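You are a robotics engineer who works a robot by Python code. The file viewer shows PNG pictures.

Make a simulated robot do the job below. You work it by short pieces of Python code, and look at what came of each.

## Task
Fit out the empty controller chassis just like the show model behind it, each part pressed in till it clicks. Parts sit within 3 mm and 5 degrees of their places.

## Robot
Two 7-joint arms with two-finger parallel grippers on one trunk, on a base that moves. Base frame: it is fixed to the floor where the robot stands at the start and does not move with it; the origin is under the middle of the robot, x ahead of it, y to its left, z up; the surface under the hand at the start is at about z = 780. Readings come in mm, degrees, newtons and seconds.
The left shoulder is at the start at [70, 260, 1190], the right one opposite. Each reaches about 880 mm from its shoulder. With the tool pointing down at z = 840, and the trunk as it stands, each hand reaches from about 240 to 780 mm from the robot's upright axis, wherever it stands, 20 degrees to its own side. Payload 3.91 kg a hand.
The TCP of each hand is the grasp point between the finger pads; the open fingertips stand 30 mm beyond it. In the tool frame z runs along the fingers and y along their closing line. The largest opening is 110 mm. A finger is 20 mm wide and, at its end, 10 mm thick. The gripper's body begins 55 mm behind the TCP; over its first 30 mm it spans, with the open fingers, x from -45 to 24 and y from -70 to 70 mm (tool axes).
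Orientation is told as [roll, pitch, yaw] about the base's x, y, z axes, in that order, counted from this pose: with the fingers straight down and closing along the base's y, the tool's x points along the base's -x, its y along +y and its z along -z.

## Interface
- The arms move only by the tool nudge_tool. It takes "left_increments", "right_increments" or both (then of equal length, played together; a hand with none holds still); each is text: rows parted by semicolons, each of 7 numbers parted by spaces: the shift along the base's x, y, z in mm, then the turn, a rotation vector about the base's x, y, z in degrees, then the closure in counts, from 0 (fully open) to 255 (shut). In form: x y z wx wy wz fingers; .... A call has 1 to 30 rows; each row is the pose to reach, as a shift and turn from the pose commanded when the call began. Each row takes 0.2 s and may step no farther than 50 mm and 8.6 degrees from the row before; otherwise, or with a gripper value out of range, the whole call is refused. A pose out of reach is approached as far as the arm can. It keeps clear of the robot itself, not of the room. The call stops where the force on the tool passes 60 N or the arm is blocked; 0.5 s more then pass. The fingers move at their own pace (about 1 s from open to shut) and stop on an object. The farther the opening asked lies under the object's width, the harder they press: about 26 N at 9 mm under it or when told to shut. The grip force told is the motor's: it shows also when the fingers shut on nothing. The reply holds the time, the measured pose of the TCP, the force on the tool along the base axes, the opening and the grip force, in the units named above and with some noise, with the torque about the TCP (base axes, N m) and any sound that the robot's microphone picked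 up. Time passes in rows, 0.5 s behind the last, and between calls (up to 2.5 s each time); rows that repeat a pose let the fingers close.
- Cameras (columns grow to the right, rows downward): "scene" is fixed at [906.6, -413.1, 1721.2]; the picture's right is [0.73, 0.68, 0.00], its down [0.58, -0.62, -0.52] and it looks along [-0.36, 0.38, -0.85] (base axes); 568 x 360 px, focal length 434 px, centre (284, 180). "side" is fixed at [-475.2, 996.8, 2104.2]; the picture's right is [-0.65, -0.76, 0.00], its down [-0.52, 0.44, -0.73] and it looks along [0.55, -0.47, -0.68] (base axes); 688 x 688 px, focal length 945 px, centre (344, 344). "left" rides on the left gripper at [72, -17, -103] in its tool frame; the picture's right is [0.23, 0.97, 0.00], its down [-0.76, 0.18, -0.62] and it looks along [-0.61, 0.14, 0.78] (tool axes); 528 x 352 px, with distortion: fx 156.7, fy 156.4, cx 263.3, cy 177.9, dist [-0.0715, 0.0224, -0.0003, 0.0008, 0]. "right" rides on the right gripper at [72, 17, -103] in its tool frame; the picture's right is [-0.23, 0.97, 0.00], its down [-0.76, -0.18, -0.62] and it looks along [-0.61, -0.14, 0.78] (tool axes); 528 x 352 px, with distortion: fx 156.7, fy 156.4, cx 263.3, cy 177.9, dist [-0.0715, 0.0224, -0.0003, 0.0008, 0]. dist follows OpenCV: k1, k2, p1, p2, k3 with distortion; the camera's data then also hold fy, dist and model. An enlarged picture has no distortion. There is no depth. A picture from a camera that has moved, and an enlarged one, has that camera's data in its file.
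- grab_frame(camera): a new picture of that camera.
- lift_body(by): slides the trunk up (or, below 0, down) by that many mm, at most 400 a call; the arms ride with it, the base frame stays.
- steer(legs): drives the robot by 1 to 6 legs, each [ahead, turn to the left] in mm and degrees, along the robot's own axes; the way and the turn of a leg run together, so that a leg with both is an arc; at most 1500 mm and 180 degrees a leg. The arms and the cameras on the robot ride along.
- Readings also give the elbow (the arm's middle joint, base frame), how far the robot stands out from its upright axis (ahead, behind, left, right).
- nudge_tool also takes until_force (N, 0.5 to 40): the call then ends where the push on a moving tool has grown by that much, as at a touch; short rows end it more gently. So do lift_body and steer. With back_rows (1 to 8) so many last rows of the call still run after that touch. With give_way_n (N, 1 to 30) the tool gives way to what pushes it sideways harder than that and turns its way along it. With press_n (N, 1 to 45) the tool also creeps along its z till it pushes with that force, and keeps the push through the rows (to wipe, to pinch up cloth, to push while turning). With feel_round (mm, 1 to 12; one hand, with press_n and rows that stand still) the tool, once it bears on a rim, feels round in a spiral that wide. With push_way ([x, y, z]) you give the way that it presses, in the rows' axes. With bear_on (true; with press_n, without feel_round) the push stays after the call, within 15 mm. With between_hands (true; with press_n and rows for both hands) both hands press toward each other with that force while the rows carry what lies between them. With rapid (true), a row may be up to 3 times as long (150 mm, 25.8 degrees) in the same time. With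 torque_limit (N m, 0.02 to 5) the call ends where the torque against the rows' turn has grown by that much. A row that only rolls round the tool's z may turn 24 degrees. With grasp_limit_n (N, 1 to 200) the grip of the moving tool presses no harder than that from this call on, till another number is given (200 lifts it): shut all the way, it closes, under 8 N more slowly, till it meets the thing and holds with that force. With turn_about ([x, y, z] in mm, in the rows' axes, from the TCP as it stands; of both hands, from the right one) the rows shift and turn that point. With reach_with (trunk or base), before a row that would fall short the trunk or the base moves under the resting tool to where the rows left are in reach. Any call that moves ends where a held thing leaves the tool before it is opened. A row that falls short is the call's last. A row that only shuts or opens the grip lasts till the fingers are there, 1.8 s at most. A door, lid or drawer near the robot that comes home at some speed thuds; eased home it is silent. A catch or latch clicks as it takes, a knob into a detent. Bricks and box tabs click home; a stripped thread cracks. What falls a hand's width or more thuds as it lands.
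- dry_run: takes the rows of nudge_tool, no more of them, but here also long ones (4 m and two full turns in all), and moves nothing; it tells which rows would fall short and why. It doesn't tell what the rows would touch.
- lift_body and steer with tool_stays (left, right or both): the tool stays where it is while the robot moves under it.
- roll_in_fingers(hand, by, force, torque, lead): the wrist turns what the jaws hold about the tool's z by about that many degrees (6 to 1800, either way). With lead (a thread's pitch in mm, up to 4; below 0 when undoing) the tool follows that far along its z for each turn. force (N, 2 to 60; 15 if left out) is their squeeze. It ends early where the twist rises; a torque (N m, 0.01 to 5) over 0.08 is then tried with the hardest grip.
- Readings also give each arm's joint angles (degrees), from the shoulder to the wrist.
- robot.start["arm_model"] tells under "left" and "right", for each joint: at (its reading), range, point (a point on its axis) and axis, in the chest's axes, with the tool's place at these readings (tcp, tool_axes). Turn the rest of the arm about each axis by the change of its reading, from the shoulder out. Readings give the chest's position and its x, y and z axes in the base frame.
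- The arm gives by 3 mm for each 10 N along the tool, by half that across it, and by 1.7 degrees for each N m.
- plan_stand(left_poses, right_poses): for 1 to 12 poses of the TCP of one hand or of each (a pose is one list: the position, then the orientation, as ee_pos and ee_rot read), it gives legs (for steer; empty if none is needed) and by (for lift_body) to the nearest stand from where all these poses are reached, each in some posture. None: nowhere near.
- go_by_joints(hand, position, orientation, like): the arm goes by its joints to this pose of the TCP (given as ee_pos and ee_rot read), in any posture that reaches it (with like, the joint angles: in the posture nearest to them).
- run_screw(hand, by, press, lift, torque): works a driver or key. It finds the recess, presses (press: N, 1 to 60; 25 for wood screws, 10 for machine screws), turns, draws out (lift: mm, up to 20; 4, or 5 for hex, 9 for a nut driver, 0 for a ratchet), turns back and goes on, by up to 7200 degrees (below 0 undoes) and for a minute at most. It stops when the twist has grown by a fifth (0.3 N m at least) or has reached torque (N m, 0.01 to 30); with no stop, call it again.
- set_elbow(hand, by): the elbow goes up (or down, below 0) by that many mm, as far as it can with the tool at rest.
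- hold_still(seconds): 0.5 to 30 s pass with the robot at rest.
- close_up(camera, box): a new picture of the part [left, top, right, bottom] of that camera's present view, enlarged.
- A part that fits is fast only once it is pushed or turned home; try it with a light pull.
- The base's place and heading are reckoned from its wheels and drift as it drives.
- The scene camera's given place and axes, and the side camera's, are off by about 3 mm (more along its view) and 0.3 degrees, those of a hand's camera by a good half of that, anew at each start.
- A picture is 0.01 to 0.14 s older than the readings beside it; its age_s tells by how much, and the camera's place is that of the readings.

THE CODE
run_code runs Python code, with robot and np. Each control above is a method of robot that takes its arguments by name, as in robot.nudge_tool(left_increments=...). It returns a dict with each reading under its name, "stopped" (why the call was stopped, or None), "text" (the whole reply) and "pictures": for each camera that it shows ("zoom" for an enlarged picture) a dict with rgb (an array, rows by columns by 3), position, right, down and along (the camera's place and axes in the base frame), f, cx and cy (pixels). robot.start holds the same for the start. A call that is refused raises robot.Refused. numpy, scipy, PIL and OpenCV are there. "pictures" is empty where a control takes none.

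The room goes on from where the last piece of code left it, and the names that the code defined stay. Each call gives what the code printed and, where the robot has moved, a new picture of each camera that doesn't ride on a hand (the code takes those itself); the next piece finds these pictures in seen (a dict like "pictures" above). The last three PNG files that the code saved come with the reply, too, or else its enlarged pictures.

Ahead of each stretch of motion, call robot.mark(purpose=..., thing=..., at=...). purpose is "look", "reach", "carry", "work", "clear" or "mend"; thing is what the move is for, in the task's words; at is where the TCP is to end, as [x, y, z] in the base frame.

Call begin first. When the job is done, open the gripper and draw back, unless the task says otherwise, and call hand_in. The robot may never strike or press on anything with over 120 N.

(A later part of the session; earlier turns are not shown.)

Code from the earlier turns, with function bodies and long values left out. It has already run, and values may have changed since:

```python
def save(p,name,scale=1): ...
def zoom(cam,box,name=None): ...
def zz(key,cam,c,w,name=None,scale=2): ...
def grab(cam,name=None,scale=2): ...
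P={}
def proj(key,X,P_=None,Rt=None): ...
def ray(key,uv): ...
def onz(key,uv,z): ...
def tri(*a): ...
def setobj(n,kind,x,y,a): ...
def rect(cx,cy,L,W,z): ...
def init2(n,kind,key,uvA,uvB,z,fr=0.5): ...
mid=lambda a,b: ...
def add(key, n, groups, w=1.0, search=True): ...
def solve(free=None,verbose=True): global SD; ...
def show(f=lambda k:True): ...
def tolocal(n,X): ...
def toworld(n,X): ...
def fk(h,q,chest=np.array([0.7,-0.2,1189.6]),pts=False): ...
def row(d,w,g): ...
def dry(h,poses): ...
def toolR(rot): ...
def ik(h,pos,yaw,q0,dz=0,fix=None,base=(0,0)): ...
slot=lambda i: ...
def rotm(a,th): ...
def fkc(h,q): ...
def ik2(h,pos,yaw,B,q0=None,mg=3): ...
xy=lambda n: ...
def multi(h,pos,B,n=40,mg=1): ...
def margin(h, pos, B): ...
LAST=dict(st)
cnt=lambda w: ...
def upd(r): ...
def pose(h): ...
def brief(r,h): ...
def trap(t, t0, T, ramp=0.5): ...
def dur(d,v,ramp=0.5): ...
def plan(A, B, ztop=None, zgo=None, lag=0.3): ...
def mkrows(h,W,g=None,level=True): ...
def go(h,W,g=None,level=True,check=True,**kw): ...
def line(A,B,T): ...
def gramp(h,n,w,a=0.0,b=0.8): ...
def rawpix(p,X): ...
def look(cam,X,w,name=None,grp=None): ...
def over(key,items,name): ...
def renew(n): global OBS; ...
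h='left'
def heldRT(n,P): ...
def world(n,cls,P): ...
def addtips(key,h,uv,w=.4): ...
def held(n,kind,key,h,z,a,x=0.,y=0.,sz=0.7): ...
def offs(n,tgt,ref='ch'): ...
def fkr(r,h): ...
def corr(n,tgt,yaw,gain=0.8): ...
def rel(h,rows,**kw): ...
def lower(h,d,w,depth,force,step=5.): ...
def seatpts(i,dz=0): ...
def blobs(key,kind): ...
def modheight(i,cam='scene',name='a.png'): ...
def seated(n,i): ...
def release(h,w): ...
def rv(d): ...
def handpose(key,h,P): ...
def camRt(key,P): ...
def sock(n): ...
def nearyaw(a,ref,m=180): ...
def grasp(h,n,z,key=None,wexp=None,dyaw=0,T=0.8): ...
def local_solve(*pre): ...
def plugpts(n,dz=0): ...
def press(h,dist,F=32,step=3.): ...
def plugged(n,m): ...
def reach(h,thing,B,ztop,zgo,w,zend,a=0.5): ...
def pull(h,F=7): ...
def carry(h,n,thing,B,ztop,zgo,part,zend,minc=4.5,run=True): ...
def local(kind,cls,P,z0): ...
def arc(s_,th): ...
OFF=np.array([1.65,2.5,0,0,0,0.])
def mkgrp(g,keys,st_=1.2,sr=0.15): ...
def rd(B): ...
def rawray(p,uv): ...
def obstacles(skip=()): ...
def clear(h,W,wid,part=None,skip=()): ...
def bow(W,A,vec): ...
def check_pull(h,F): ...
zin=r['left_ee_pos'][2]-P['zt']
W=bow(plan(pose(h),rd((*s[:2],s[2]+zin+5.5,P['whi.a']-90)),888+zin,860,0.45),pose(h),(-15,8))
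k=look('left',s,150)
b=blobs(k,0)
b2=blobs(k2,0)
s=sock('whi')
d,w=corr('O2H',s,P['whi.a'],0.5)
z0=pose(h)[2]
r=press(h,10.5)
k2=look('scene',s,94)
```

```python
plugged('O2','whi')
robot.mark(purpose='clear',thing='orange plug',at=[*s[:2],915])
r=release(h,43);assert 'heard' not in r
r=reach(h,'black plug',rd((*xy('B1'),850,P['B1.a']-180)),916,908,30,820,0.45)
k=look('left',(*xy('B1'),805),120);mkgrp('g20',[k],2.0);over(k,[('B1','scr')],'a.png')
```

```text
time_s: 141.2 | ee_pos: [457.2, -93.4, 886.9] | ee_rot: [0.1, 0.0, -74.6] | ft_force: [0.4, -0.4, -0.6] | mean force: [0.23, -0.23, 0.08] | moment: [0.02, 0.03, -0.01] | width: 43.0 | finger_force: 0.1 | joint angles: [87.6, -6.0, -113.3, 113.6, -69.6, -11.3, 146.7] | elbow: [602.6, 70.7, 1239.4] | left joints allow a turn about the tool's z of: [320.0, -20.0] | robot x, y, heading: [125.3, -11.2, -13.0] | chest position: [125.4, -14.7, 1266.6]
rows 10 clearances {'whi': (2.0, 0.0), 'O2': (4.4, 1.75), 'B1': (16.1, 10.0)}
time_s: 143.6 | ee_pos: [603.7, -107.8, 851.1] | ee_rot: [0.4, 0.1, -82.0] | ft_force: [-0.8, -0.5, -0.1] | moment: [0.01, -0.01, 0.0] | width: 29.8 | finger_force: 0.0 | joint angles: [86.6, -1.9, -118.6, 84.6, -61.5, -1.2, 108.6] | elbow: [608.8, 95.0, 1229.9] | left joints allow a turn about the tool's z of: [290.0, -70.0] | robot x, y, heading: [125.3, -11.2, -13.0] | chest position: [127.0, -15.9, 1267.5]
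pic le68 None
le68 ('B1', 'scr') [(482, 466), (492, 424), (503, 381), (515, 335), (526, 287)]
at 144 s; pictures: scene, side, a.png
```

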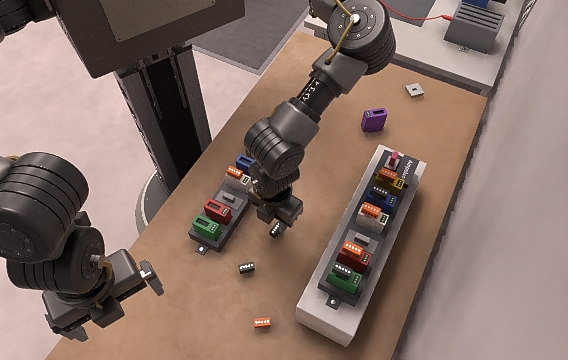

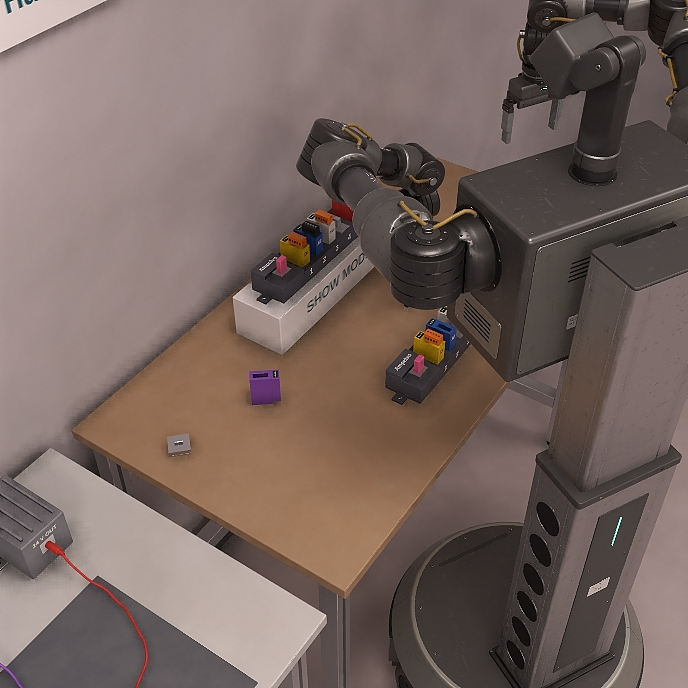

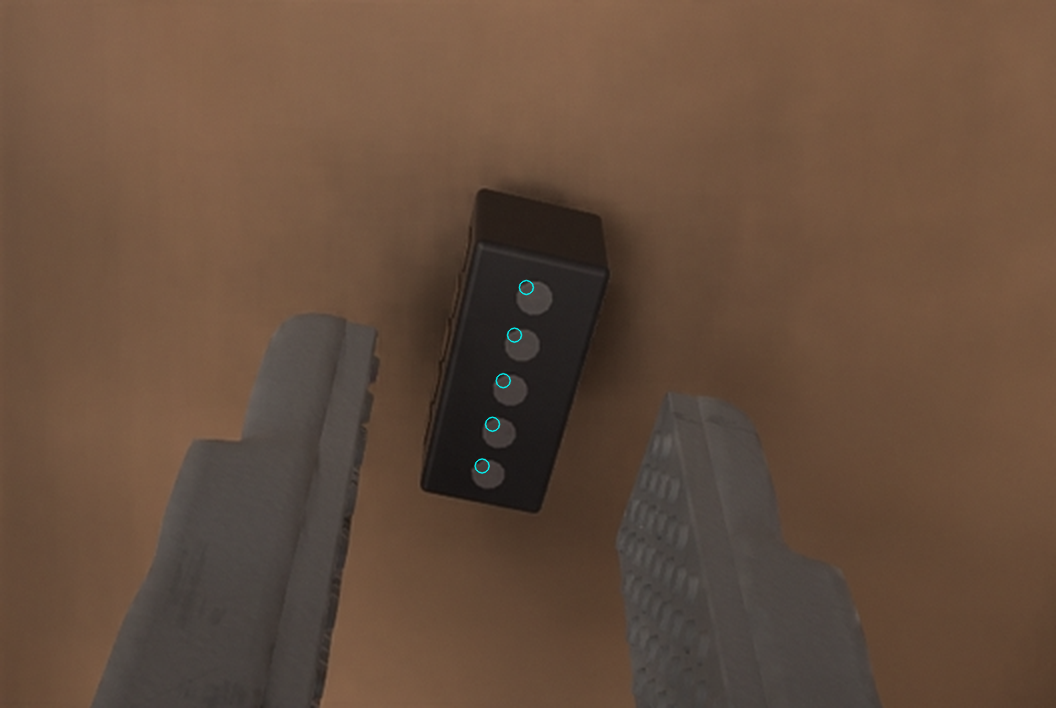

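```python
add(k,'B1',dict(scr=[(488,474.5),(499,433),(510.5,390),(522,345),(534,298)]),1)
local_solve('g20_')
r=grasp(h,'B1',820,k,15);zin=r['left_ee_pos'][2]-P['zt']
s=sock('blu')
r=carry(h,'B1','black plug',rd((*s[:2],s[2]+zin+5.5,P['blu.a']-180)),884+zin,845,(34,16,zin),s[2]+zin-7)
k=look('left',s,135);mkgrp('g21',[k]);over(k,[('blu','top'),('blu','leds')],'a.png')
k2=look('scene',s,94);over(k2,[('blu','top'),('blu','sock')],'b.png')
print(blobs(k,0),blobs(k2,0))
```

```text
rms 0.555399735491493 [(('le6', 'ch', 'slot'), np.float64(3.4)), (('sc63', 'blu', 'sock'), np.float64(5.0))]
g20_0=0.09±0.19; g20_1=3.03±0.33; g20_2=-0.05±0.66; g20_3=-0.00±0.15; g20_4=0.00±0.15; g20_5=0.13±0.25
time_s: 144.8 | ee_pos: [605.7, -109.1, 821.1] | ee_rot: [-0.1, -0.1, -81.9] | ft_force: [0.1, -0.5, 0.1] | moment: [0.01, 0.01, 0.03] | width: 14.9 | finger_force: 26.6 | joint angles: [83.1, -2.6, -120.1, 79.9, -59.4, -1.8, 105.2] | elbow: [605.8, 92.9, 1209.1] | left joints allow a turn about the tool's z of: [290.0, -80.0] | robot x, y, heading: [125.3, -11.2, -13.0] | chest position: [127.1, -16.0, 1267.5]
lag 0.3 rows 17 clearances {'yel': (22.4, 17.0), 'blu': (5.4, 17.0), 'whi': (23.3, 17.0), 'O1': (19.6, 16.25), 'O2': (10.2, 11.75)}

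time_s: 148.5 | ee_pos: [444.5, -47.6, 902.1] | ee_rot: [-0.3, -0.1, -164.6] | ft_force: [-0.7, 0.4, -0.5] | moment: [-0.01, 0.02, -0.01] | width: 14.8 | finger_force: 26.0 | joint angles: [94.2, -4.9, -120.4, 124.5, -61.8, -12.9, 63.7] | elbow: [606.8, 80.3, 1281.6] | left joints allow a turn about the tool's z of: [230.0, -110.0] | robot x, y, heading: [125.4, -11.2, -13.0] | chest position: [125.3, -15.0, 1270.5]
pic le69 None
le69 ('blu', 'top') [(499, 81), (694, 131), (416, 482), (575, 515)]
le69 ('blu', 'leds') [(623, 176), (583, 166), (542, 156)]
pic sc70 None
sc70 ('blu', 'top') [(723, 379), (663, 468), (480, 270), (418, 357)]
sc70 ('blu', 'sock') [(619, 361), (588, 406), (488, 301), (457, 346)]
[[545.98 145.24]
 [586.68 155.56]
 [626.69 165.79]
 [904.53 239.  ]
 [941.17 248.83]
 [977.61 257.31]] [[786.76 224.18]
 [774.56 242.  ]
 [762.47 260.26]
 [676.06 389.88]
 [663.44 408.93]
 [650.66 427.11]
 [554.46 564.89]
 [541.5  585.3 ]
 [528.26 603.65]]
at 149 s; pictures: scene, side, a.png, b.png
```

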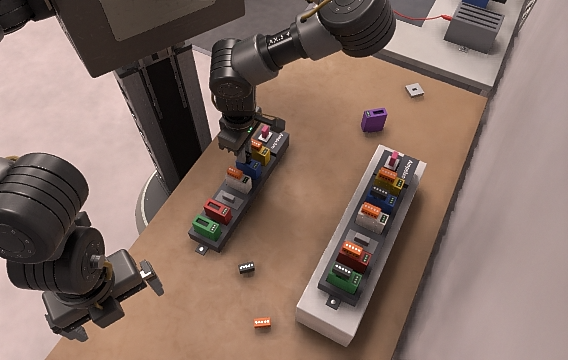

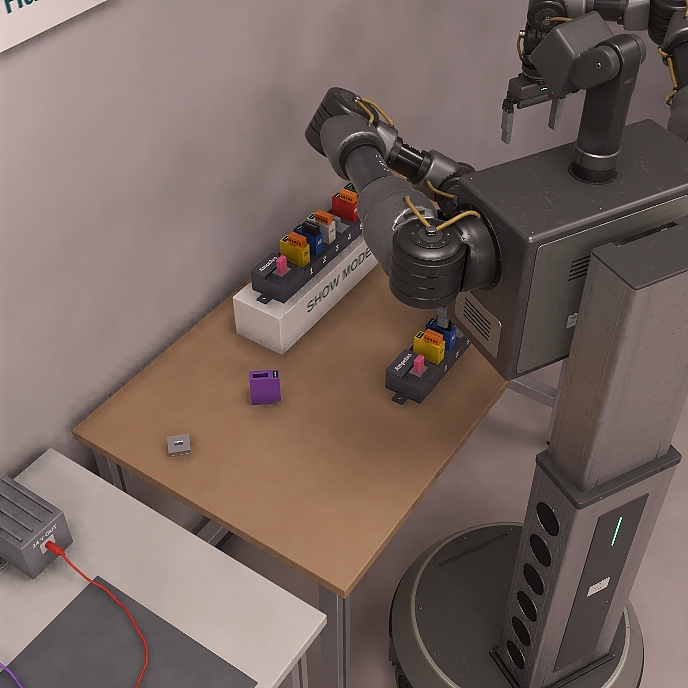

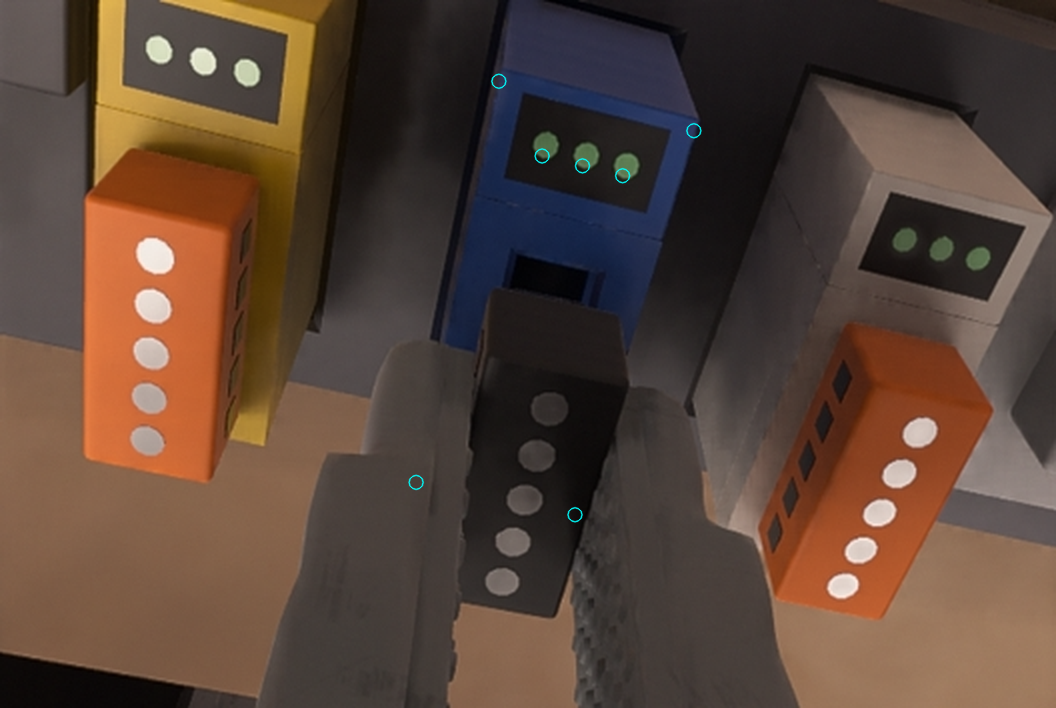

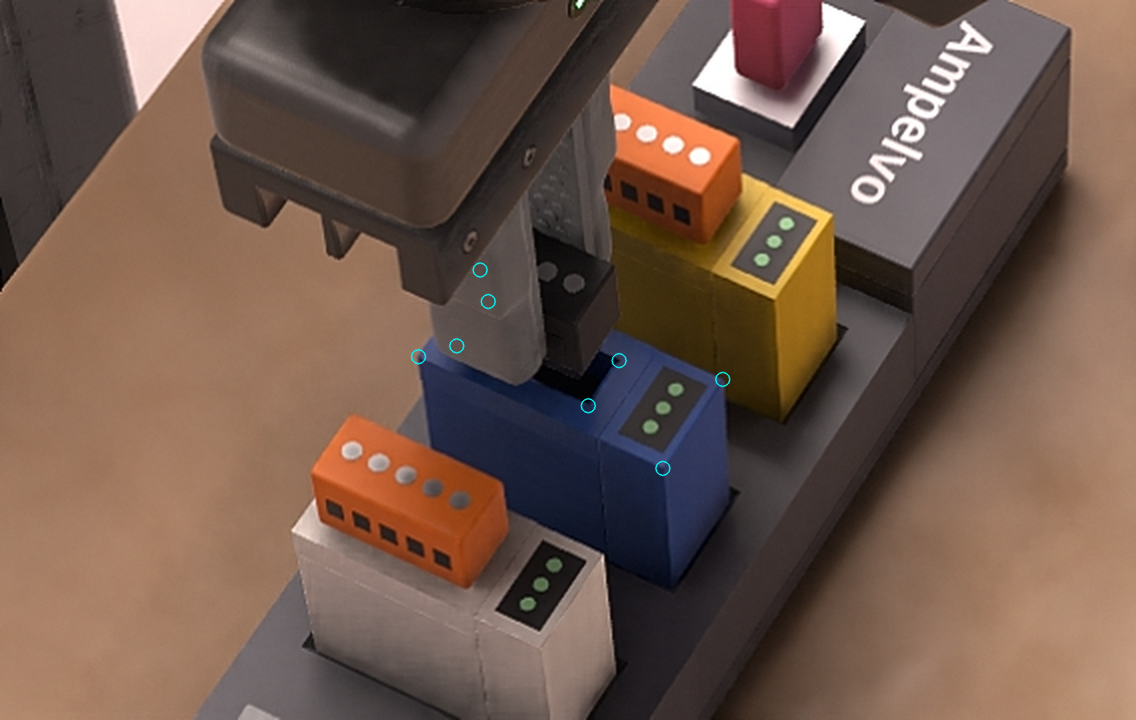

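```python
b=blobs(k,0);b2=blobs(k2,0)
add(k,'blu',dict(leds=list(b[:3]),top=[(502,70),(698,120)],sock=[(512,249),(606,271)]),.8,False)
add(k,'whi',dict(leds=list(b[3:6])),.3,False)
add(k,'yel',dict(leds=[(158.5,50),(203,61),(247,72)]),.3,False)
add(k,'ch',dict(slot=[(808,65),(980,110),(320,333),(688,34)]),.5,False)
add(k2,'blu',dict(leds=list(b2[3:6])),1,False)
held('B1H','plug',k,'left',zin,180)
add(k,'B1H',dict(scr=[(549.5,409),(537,455),(524.5,499.5),(513,541.5),(502,581.5)]),1)
add(k2,'B1H',dict(scr=[(547,271),(573.5,283)]),1,False)
local_solve('g21_','B1H.','blu.')
s=sock('blu');offs('B1H',s,'blu');d,w=corr('B1H',s,P['blu.a'],0.5)
assert np.linalg.norm(d[:2])<3.8 and abs(w).max()<1.2
z0=pose(h)[2];robot.mark(purpose='work',thing='black plug',at=[*s[:2],z0+d[2]-7])
d[:2]*=0.85
r=lower(h,d,w,3,10,3)
print('depth',z0+d[2]-pose(h)[2])
k2=look('scene',s,94);over(k2,[plugpts('blu')],'b.png')
```

```text
rms 0.5505366658641135 [(('le6', 'ch', 'slot'), np.float64(3.4)), (('sc63', 'blu', 'sock'), np.float64(4.6))]
blu.x=453.61±0.06; blu.y=-43.26±0.06; blu.a=15.32±0.14; blu.z=787.88±0.12; g21_0=0.11±0.16; g21_1=1.90±0.16; g21_2=-0.06±0.34; g21_3=0.20±0.15; g21_4=0.04±0.12; g21_5=0.10±0.14; B1H.x=0.20±0.30; B1H.y=-0.04±0.19; B1H.z=41.44±0.34; B1H.a=179.91±0.36; B1H.rx=-0.00±0.39; B1H.ry=-0.11±0.42
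bottom [444.63 -45.28 860.61] euler [ 0.5  -0.03 15.4 ] ref yaw 15.32 need shift [ 1.78  0.05 -5.3 ]
corr [ 1.74  0.22 -5.3 ] [-0.25 -0.05 -0.09]
time_s: 149.7 | ee_pos: [445.5, -46.8, 895.2] | ee_rot: [-0.3, -0.1, -164.6] | ft_force: [-0.3, 0.7, 0.1] | moment: [0.01, -0.03, 0.02] | width: 14.8 | finger_force: 26.1 | joint angles: [93.1, -4.7, -121.0, 123.5, -61.6, -13.6, 62.5] | elbow: [603.6, 78.2, 1274.9] | left joints allow a turn about the tool's z of: [230.0, -110.0] | robot x, y, heading: [125.3, -11.2, -13.0] | chest position: [125.2, -15.1, 1270.5]
depth 1.5996720530362154
pic sc71 None
sc71  [(477, 276), (504, 288), (530, 300), (557, 312), (584, 324)]
at 150 s; pictures: scene, side, b.png
```

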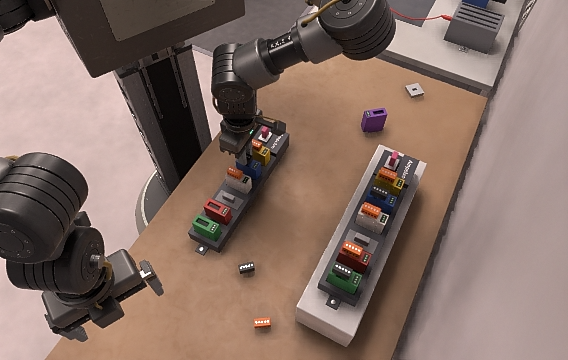

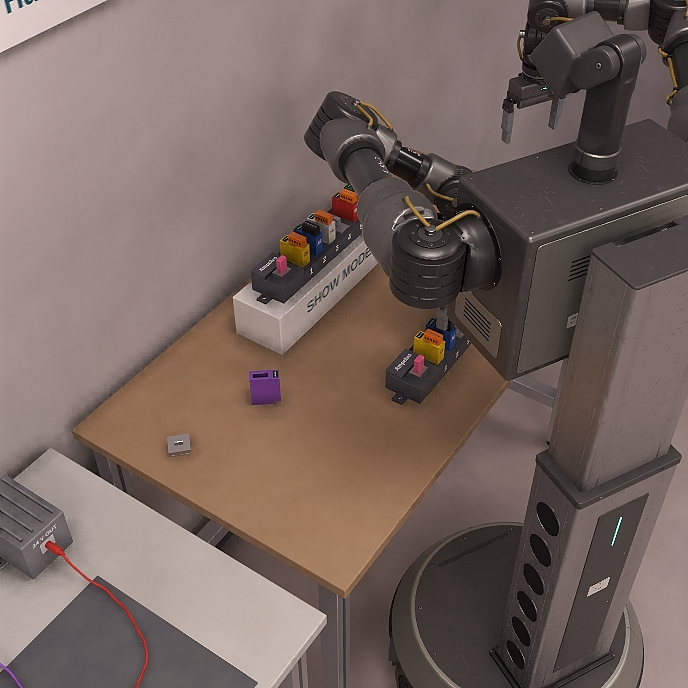

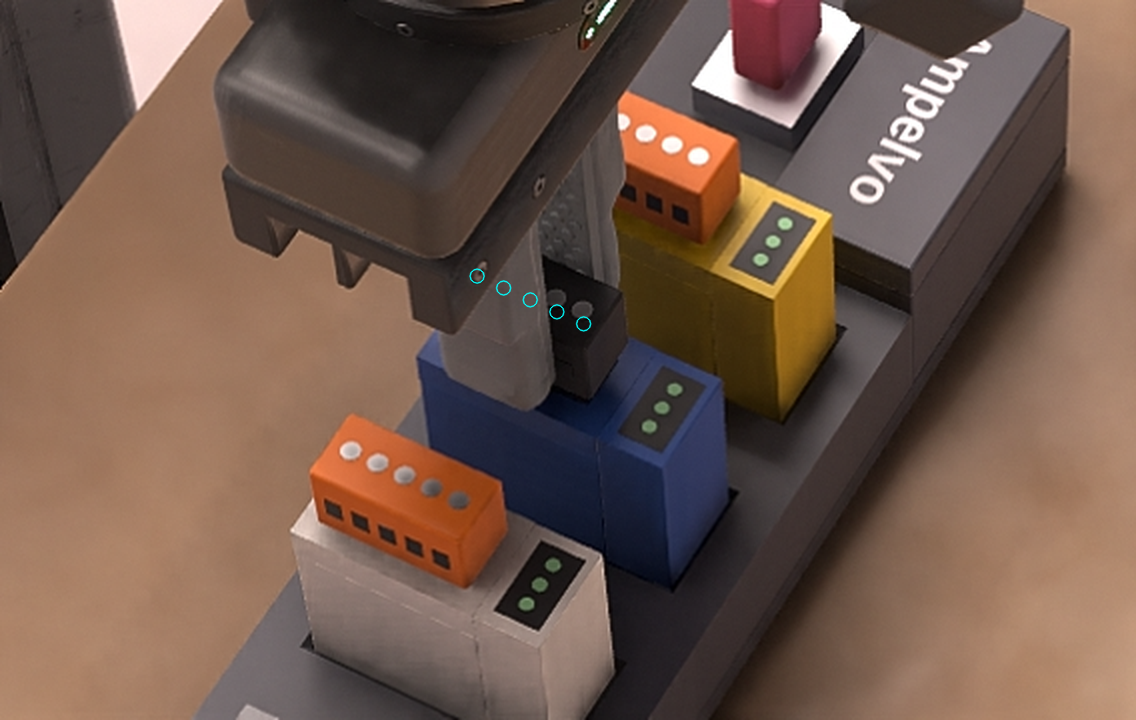

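```python
r=press(h,10.5);print('depth',z0+d[2]-pose(h)[2])
k2=look('scene',s,94);over(k2,[plugpts('blu')],'b.png')
assert r.get('heard')=='snap'
check_pull(h,3.5)
```

```text
time_s: 150.9 | ee_pos: [445.0, -48.3, 889.9] | ee_rot: [0.2, -0.2, -164.6] | ft_force: [-1.7, -1.3, 18.0] | moment: [-0.03, 0.02, 0.03] | width: 14.8 | finger_force: 26.4 | joint angles: [92.2, -4.4, -121.5, 122.9, -61.2, -14.6, 61.6] | elbow: [604.7, 82.4, 1267.9] | left joints allow a turn about the tool's z of: [230.0, -110.0] | robot x, y, heading: [125.3, -11.2, -13.0] | chest position: [124.7, -15.3, 1270.4] | heard: snap
depth 6.899672053036284
pic sc72 None
sc72  [(477, 276), (504, 288), (530, 300), (557, 312), (584, 324)]
time_s: 151.7 | ee_pos: [445.3, -48.4, 890.0] | ee_rot: [-0.1, -0.3, -164.6] | ft_force: [-1.7, -1.3, -2.4] | moment: [-0.09, 0.08, 0.02] | width: 14.8 | finger_force: 25.9 | joint angles: [92.3, -4.4, -121.3, 123.0, -61.4, -14.4, 61.7] | elbow: [607.7, 79.9, 1267.9] | left joints allow a turn about the tool's z of: [230.0, -110.0] | robot x, y, heading: [125.3, -11.2, -13.0] | chest position: [125.7, -15.3, 1269.4]
rose by 0.10000000000002274
at 152 s; pictures: scene, side, b.png
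```

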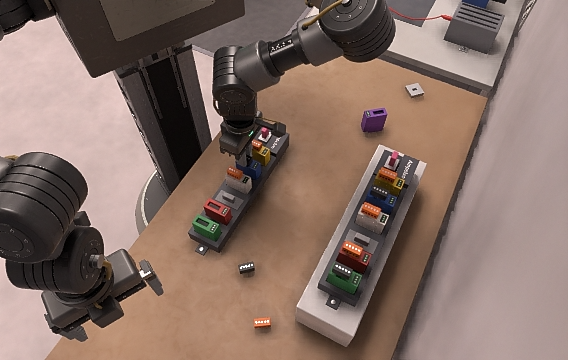

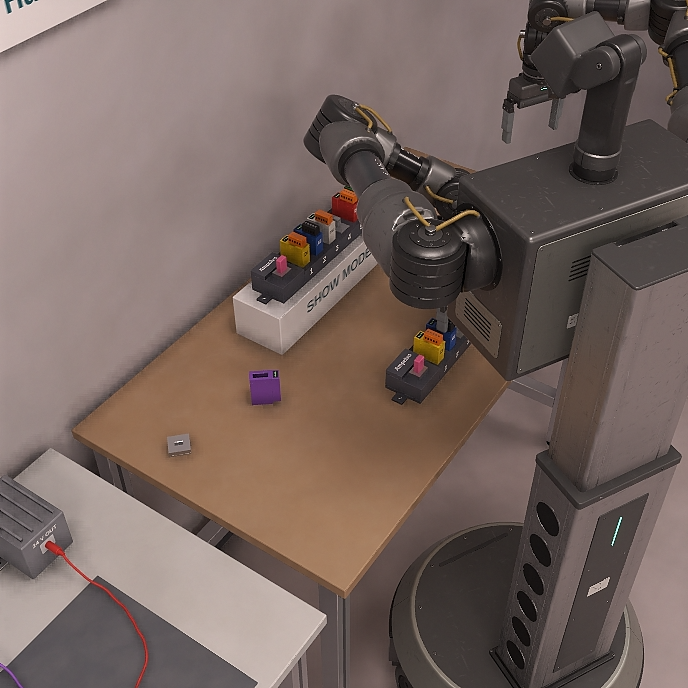

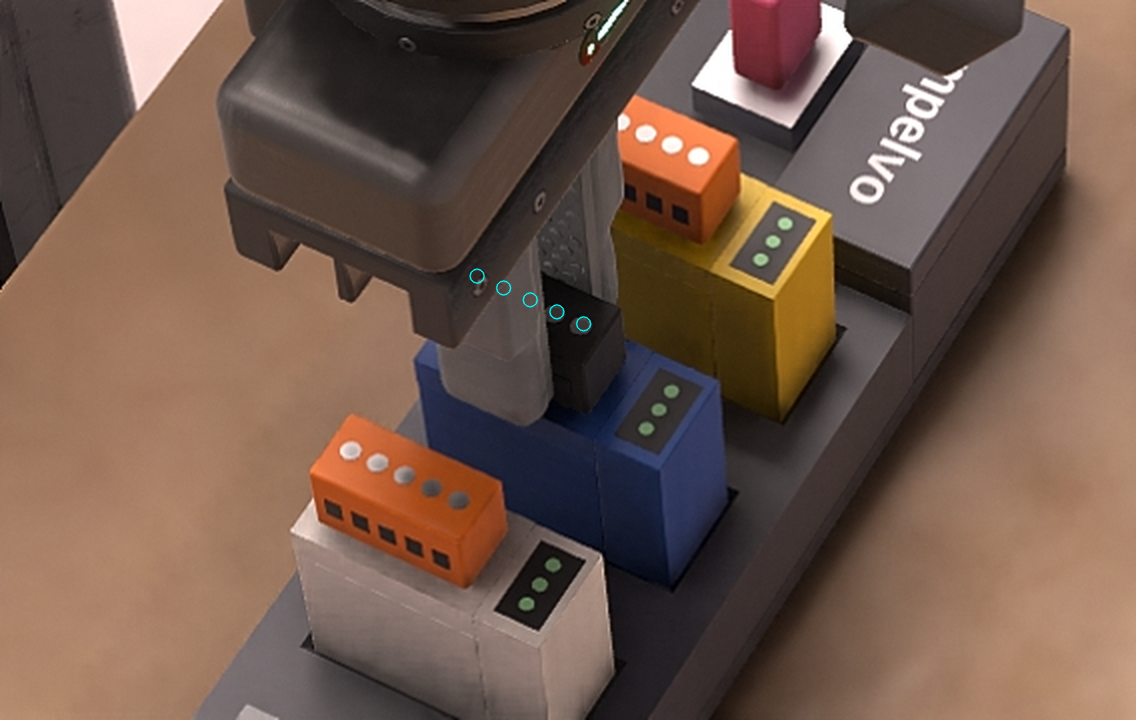

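```python
plugged('B1','blu')
cs=[onz('m3',(22,645),879.5),onz('m1',(413,54),879.5),onz('m1',(983,283),879.5)];print(cs)
pc=(cs[0]+cs[2])/2;pW=np.linalg.norm(cs[1]-cs[0]);pL=np.linalg.norm(cs[2]-cs[1]);print(pc,pL,pW)
_obs1=obstacles
def obstacles(skip=()): return [o for o in _obs1(skip) if o[0]!='plinth']+[('plinth',pc[:2],15.3,pL+4,pW+4,880)]
B=(585,190,985,pose(h)[3])
robot.mark(purpose='clear',thing='black plug',at=list(B[:3]))
r=release(h,25);assert 'heard' not in r
A=pose(h);t=np.arange(1,13)*.2;u=trap(t,0.4,2.0)
W=A+(np.array(B)-A)*u[:,None];W[:,2]=A[2]+32*trap(t,0,0.7)+(B[2]-A[2]-32)*u
g=gramp(h,len(W),60,0.4,0.9)
assert clear(h,W,110*(1-g/255))>1
r=go(h,W,g)
h='right';OFF[:2]=(2,3)
W=plan(pose(h),rd((*xy('O3'),850,P['O3.a'])));g=gramp(h,len(W),30,0.1,0.8)
clear(h,np.r_[W,[W[-1]-[0,0,31,0]]],np.r_[110*(1-g/255),30])
rows,_=mkrows(h,np.r_[W,[W[-1]-[0,0,32,0]]]);print(robot.dry_run(right_increments=rows)['text'])
```

```text
[array([ 773.94, -223.79,  879.5 ]), array([658.39, 197.71, 879.5 ]), array([772.16, 229.59, 879.5 ])]
[773.05   2.9  879.5 ] 118.15577348162216 437.06137861475247
time_s: 152.5 | ee_pos: [446.3, -47.5, 890.8] | ee_rot: [0.1, -0.4, -164.6] | ft_force: [0.2, -0.1, -0.5] | mean force: [-1.07, -0.69, -1.39] | moment: [-0.03, 0.03, 0.01] | width: 24.6 | finger_force: 0.0 | joint angles: [92.4, -4.2, -121.2, 123.2, -61.4, -14.4, 61.7] | elbow: [608.1, 81.7, 1269.9] | left joints allow a turn about the tool's z of: [230.0, -110.0] | robot x, y, heading: [125.4, -11.2, -13.0] | chest position: [126.1, -15.1, 1269.7]
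rows 12 clearances {'yel': (12.5, 0.0), 'blu': (5.4, 0.0), 'whi': (12.7, 0.0), 'O1': (15.0, 1.5), 'O2': (15.2, 0.0), 'B1': (4.1, 0.0)}
time_s: 155.4 | ee_pos: [584.4, 188.8, 987.2] | ee_rot: [0.2, 0.0, -164.6] | ft_force: [0.3, 0.4, -0.1] | moment: [0.0, -0.04, 0.01] | width: 60.0 | finger_force: 0.0 | joint angles: [109.8, 45.5, -123.3, 131.5, -66.7, -1.9, 20.3] | elbow: [573.8, 404.0, 1348.3] | left joints allow a turn about the tool's z of: [190.0, -150.0] | robot x, y, heading: [125.3, -11.2, -13.0] | chest position: [125.7, -15.0, 1266.5]
rows 14 clearances {'O3': (7.0, 14.0), 'plinth': (22.8, 14.0)}
every row is in reach
at 155 s; pictures: scene, side
```

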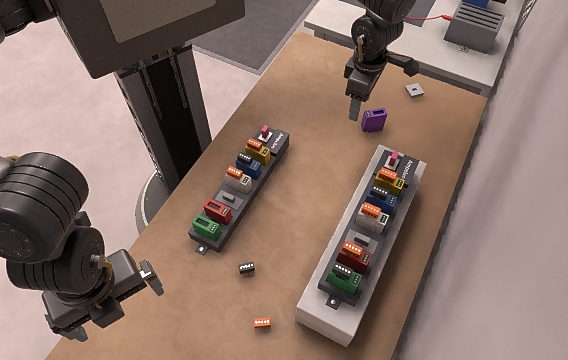

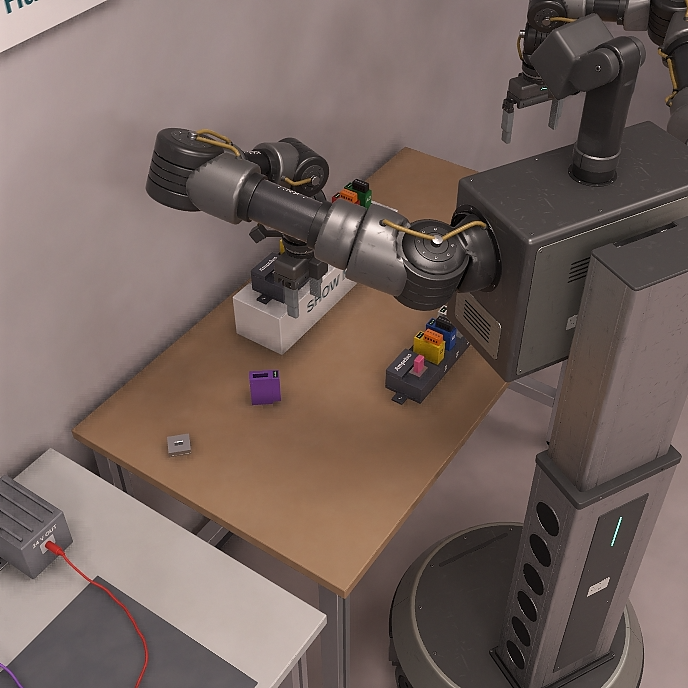

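```python
robot.mark(purpose='reach',thing='orange plug',at=[*xy('O3'),820])
r=go(h,W,g)
k=look('right',(*xy('O3'),805),120);mkgrp('g22',[k],2.0);over(k,[('O3','scr')],'a.png')
k2=look('scene',(*xy('O3'),830),110,'b.png')
```

```text
time_s: 158.5 | ee_pos: [729.4, -281.0, 851.0] | ee_rot: [0.0, -0.3, 48.5] | ft_force: [1.0, 0.3, -0.1] | moment: [0.0, 0.01, 0.0] | width: 30.9 | finger_force: 0.0 | joint angles: [84.4, -3.2, -128.9, 41.2, -57.8, 23.8, 81.6] | elbow: [506.3, -329.2, 1211.5] | right joints allow a turn about the tool's z of: [140.0, -270.0] | robot x, y, heading: [125.3, -11.2, -13.0] | chest position: [126.3, -14.5, 1267.1]
pic ri73 None
ri73 ('O3', 'scr') [(504, 230), (516, 278), (527, 324), (538, 368), (548, 410)]
pic sc74 b.png
at 159 s; pictures: scene, side, a.png, b.png
```

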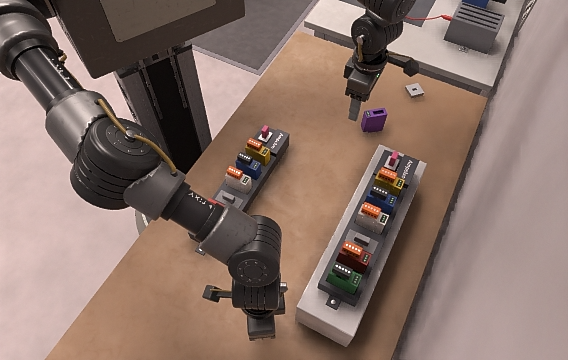

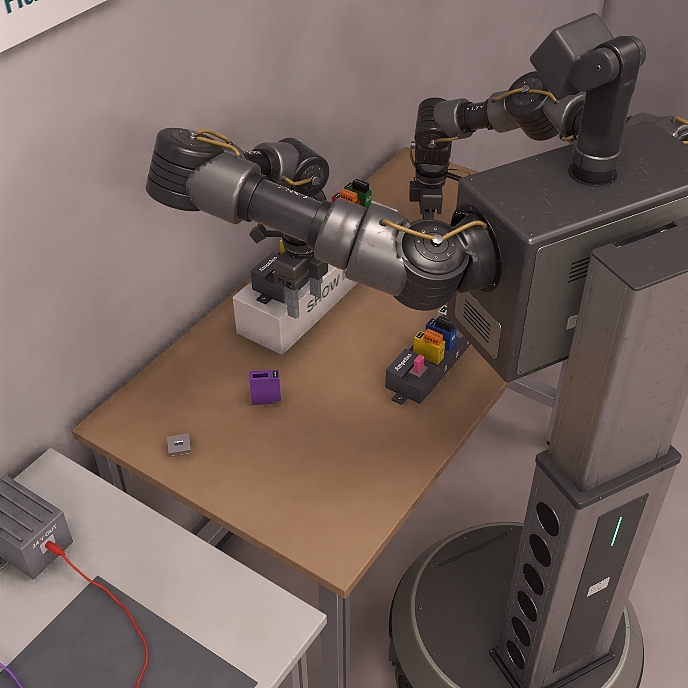

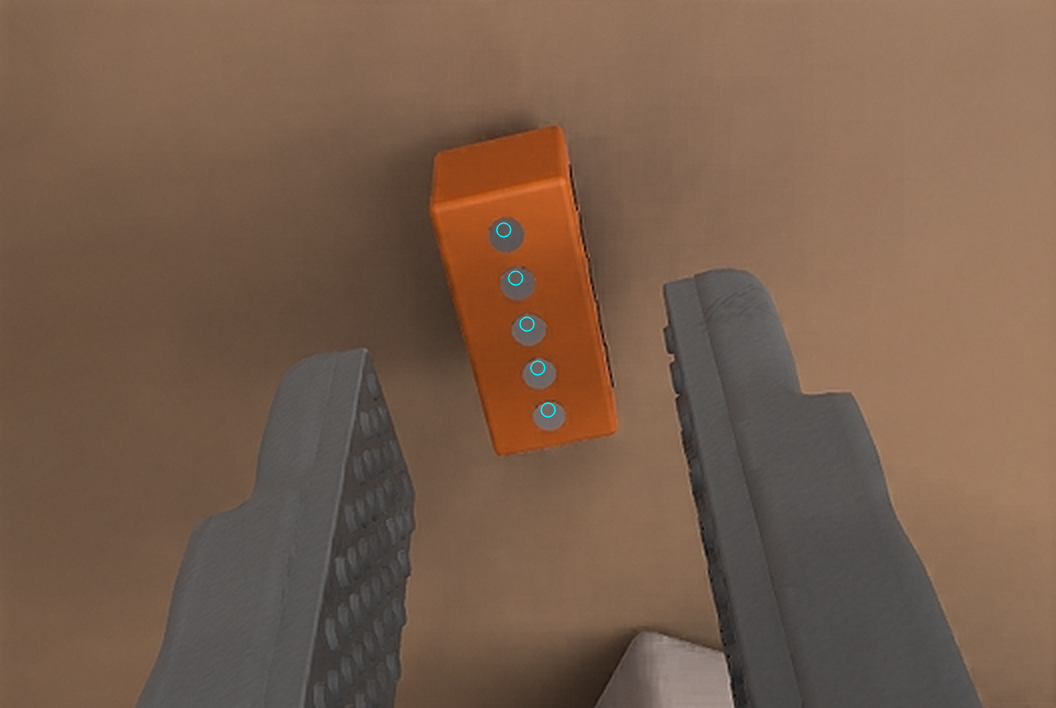

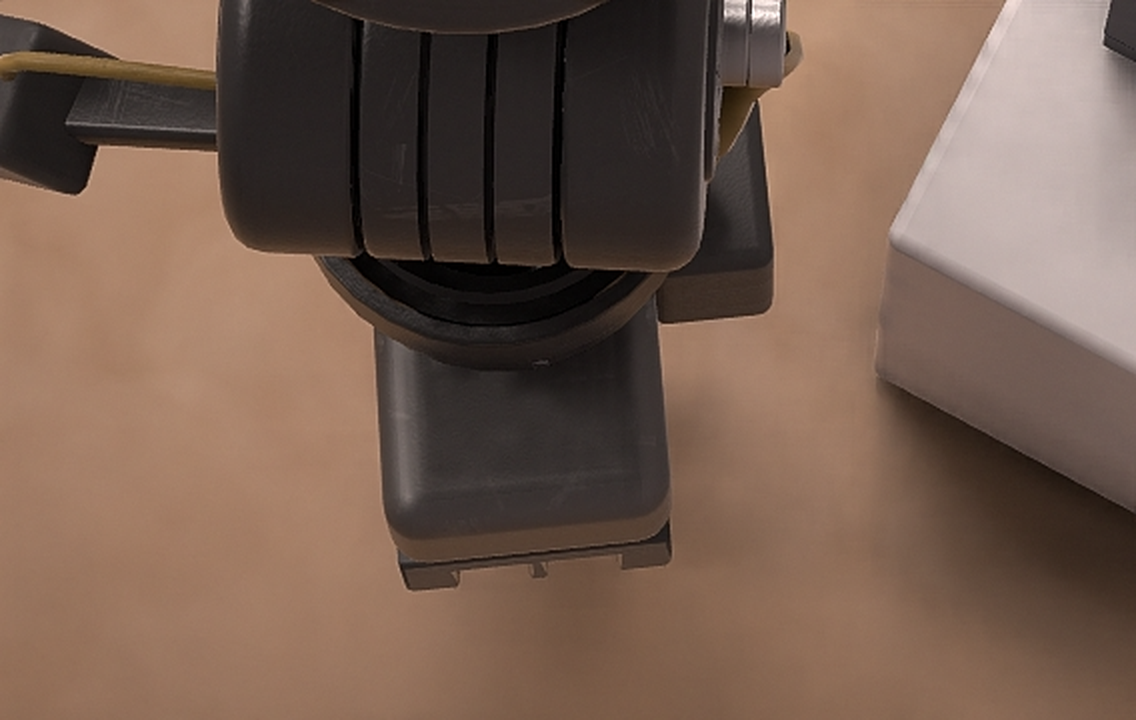

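```python
add(k,'O3',dict(scr=[(506,234.5),(518,283),(529,329),(539.5,373.5),(549.5,415.5)]),1)
addtips(k,'right',[(366,347),(414,500),(663,285)],.3)
local_solve('g22_','right','red.')
s=sock('red');Bq=rd((*s[:2],s[2]+46,P['ch.a']))
rows,_=mkrows(h,np.array([[*pose(h)[:2],905,pose(h)[3]],Bq,Bq-[0,0,20,0]]));d_=robot.dry_run(right_increments=rows)['text'];print(d_);assert 'every' in d_
r=grasp(h,'O3',820,k,15);zin=r['right_ee_pos'][2]-P['zt']
OFF[:2]=(1.6,2.4)
r=carry(h,'O3','orange plug',rd((*s[:2],s[2]+zin+5.5,P['ch.a'])),870+zin,840,(34,16,zin),s[2]+zin-7)
k=look('right',s,135);mkgrp('g23',[k]);over(k,[('red','top'),('gre','top')],'a.png')
k2=look('scene',s,94);over(k2,[('red','top'),('red','sock')],'b.png')
print(blobs(k,0),blobs(k2,0))
```

```text
rms 0.5473820435676171 [(('le6', 'ch', 'slot'), np.float64(3.4)), (('sc63', 'blu', 'sock'), np.float64(4.6))]
right0=-4.64±0.20; right1=-0.84±0.19; right2=1.60±0.20; right3=0.01±0.04; right4=-0.08±0.04; right5=0.01±0.03; red.x=489.69±0.40; red.y=-176.97±0.71; red.a=15.05±1.89; red.z=787.15±0.70; g22_0=1.82±0.32; g22_1=2.59±0.26; g22_2=-0.43±0.68; g22_3=-0.02±0.15; g22_4=0.01±0.15; g22_5=0.10±0.25
every row is in reach
time_s: 160.4 | ee_pos: [728.7, -281.5, 820.5] | ee_rot: [0.1, 0.2, 48.9] | ft_force: [0.1, 0.6, 0.2] | moment: [-0.02, 0.03, -0.01] | width: 14.9 | finger_force: 25.9 | joint angles: [80.2, -6.1, -132.6, 33.7, -55.9, 26.8, 79.6] | elbow: [504.1, -309.8, 1180.9] | right joints allow a turn about the tool's z of: [110.0, -260.0] | robot x, y, heading: [125.3, -11.2, -13.0] | chest position: [126.4, -14.4, 1267.1]
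lag 0.3 rows 13 clearances {'red': (5.4, 13.0), 'gre': (15.3, 9.25), 'plinth': (23.7, 1.0)}

time_s: 163.5 | ee_pos: [482.7, -181.5, 901.2] | ee_rot: [-0.2, -0.1, 15.1] | ft_force: [-0.7, 0.5, -0.9] | moment: [-0.02, -0.02, 0.02] | width: 14.9 | finger_force: 25.4 | joint angles: [89.0, 8.5, -112.8, 117.5, -70.0, -11.4, 168.7] | elbow: [494.6, -398.3, 1251.5] | right joints allow a turn about the tool's z of: [0.0, -340.0] | robot x, y, heading: [125.3, -11.2, -13.0] | chest position: [125.7, -15.3, 1269.9]
pic ri75 None
ri75 ('red', 'top') [(658, 533), (506, 561), (591, 171), (406, 214)]
ri75 ('gre', 'top') [(370, 586), (229, 614), (237, 252), (68, 294)]
pic sc76 None
sc76 ('red', 'top') [(727, 382), (659, 483), (474, 258), (404, 356)]
sc76 ('red', 'sock') [(617, 361), (582, 412), (481, 293), (445, 344)]
[[278.83 579.29]
 [248.82 585.73]] [[927.8   19.8 ]
 [914.33  39.53]
 [901.43  58.29]
 [677.   394.  ]
 [662.42 415.9 ]
 [648.63 436.74]
 [541.12 590.94]
 [526.24 612.94]
 [511.44 635.34]]
at 164 s; pictures: scene, side, a.png, b.png
```

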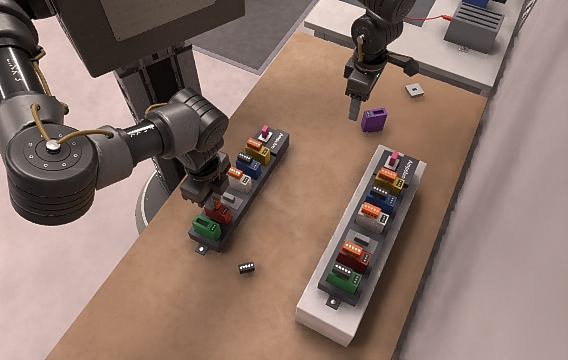

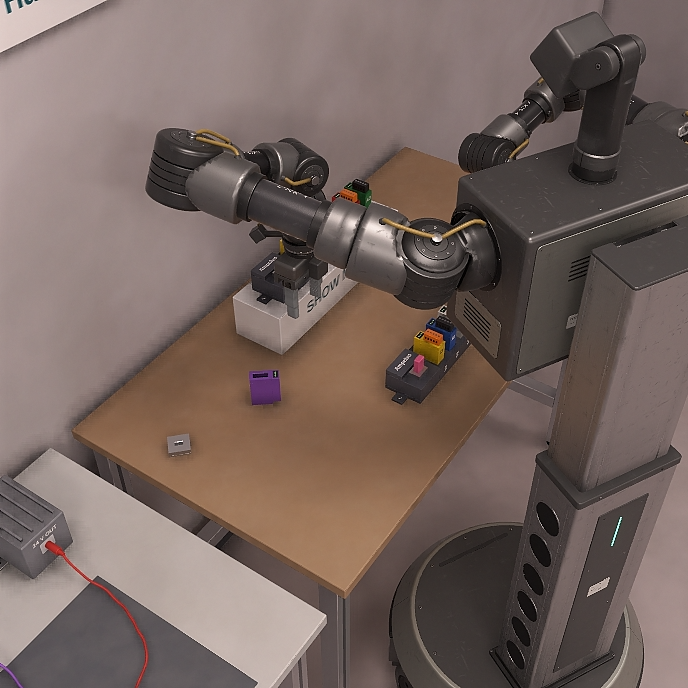

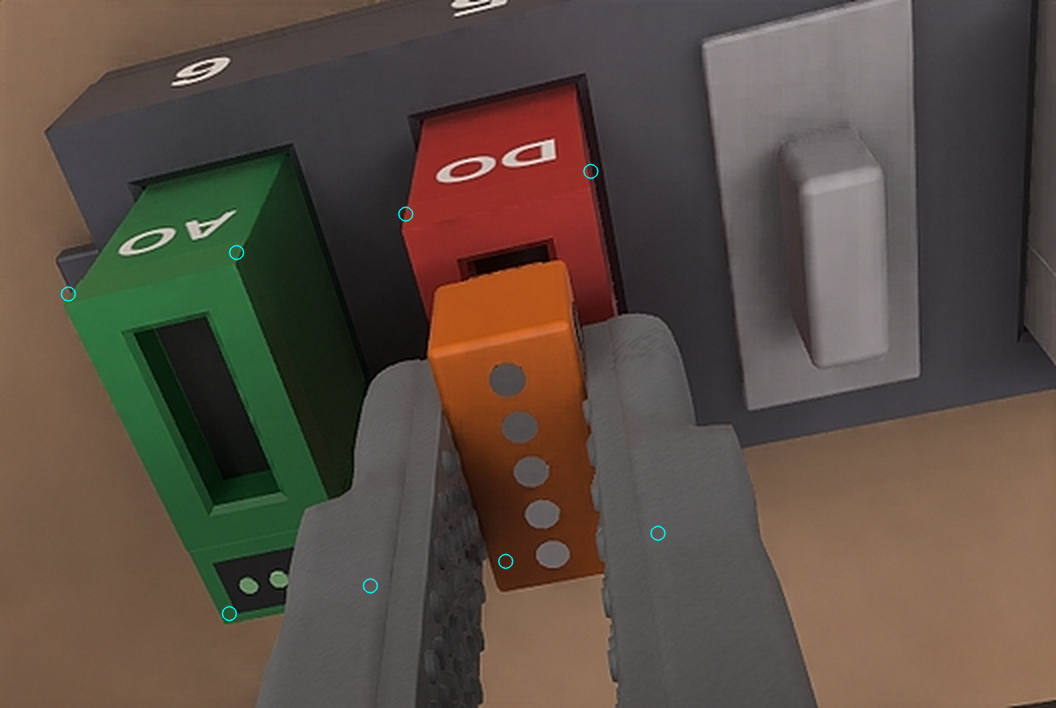

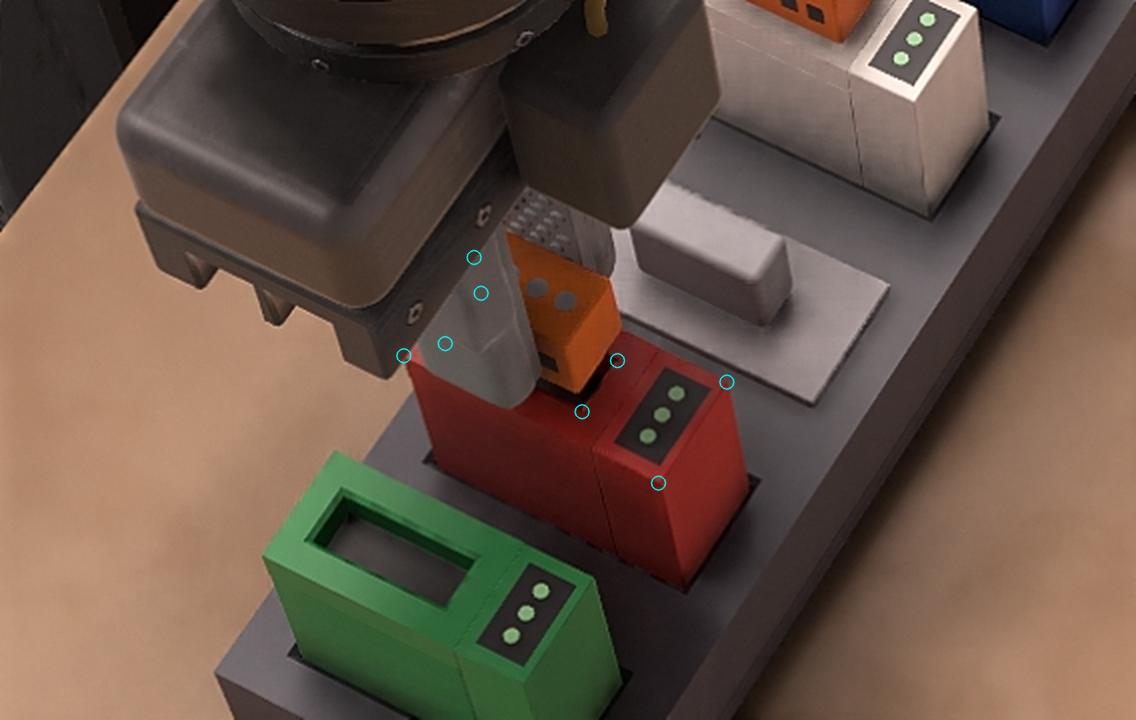

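```python
b=blobs(k,0);b2=blobs(k2,0)
add(k,'red',dict(top=[(403,223),(589,180)],sock=[(458,260),(552,239)]),.8,False)
add(k,'gre',dict(leds=[(248.8,585.7)],top=[(65,302),(234,261),(224,622)],sock=[(121,331),(206,311),(287,499),(210,515)]),.5,False)
add(k,'ch',dict(slot=[(408,116),(585,73),(292,144),(129,184)],top=[(45,132)]),.6,False)
add(k2,'red',dict(leds=list(b2[3:6])),1,False);add(k2,'gre',dict(leds=list(b2[6:9])),1,False)
held('O3H','plug',k,'right',zin,0)
add(k,'O3H',dict(scr=[(507,379),(519.5,426),(531.5,471),(542.5,513.5),(553,554)]),1)
add(k2,'O3H',dict(scr=[(537,287),(565.5,301)]),1,False)
local_solve('g23_','O3H.','red.','gre.','right')
s=sock('red');offs('O3H',s,'red');d,w=corr('O3H',s,P['red.a'],0.5)
assert np.linalg.norm(d[:2])<3.8 and abs(w).max()<1.2
z0=pose(h)[2];robot.mark(purpose='work',thing='orange plug',at=[*s[:2],z0+d[2]-7])
d[:2]*=0.85
r=lower(h,d,w,3,10,3)
print('depth',z0+d[2]-pose(h)[2])
k2=look('scene',s,94);over(k2,[plugpts('red')],'b.png')
```

```text
rms 0.5542280878428928 [(('le6', 'ch', 'slot'), np.float64(3.4)), (('sc63', 'blu', 'sock'), np.float64(4.6)), (('ri75', 'red', 'top'), np.float64(3.2))]
right0=-4.66±0.12; right1=-0.83±0.11; right2=1.67±0.19; right3=0.02±0.03; right4=-0.07±0.03; right5=0.02±0.02; red.x=489.76±0.13; red.y=-176.90±0.09; red.a=15.24±0.26; gre.x=501.69±0.07; gre.y=-221.37±0.06; gre.a=15.90±0.15; gre.z=787.24±0.14; red.z=787.07±0.30; g23_0=0.60±0.25; g23_1=2.73±0.16; g23_2=-1.29±0.39; g23_3=-0.03±0.12; g23_4=0.10±0.14; g23_5=0.27±0.16; O3H.x=0.84±0.32; O3H.y=0.03±0.20; O3H.z=40.71±0.36; O3H.a=0.19±0.35; O3H.rx=-0.00±0.39; O3H.ry=-0.07±0.43
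bottom [ 482.52 -179.1   859.2 ] euler [-0.2  -0.06 15.55] ref yaw 15.24 need shift [ 0.04  0.24 -4.7 ]
corr [ 0.08  0.18 -4.7 ] [ 0.09  0.06 -0.32]
time_s: 164.8 | ee_pos: [480.7, -180.9, 893.8] | ee_rot: [-0.3, -0.1, 14.7] | ft_force: [-0.5, -0.4, 0.0] | moment: [-0.03, 0.01, 0.0] | width: 14.9 | finger_force: 26.2 | joint angles: [88.2, 8.2, -113.2, 116.7, -69.8, -12.1, 168.7] | elbow: [495.5, -397.9, 1244.3] | right joints allow a turn about the tool's z of: [0.0, -340.0] | robot x, y, heading: [125.3, -11.2, -13.0] | chest position: [125.9, -15.6, 1269.9]
depth 2.7035082907614196
pic sc77 None
sc77  [(462, 277), (490, 290), (517, 304), (545, 318), (573, 331)]
at 165 s; pictures: scene, side, b.png
```

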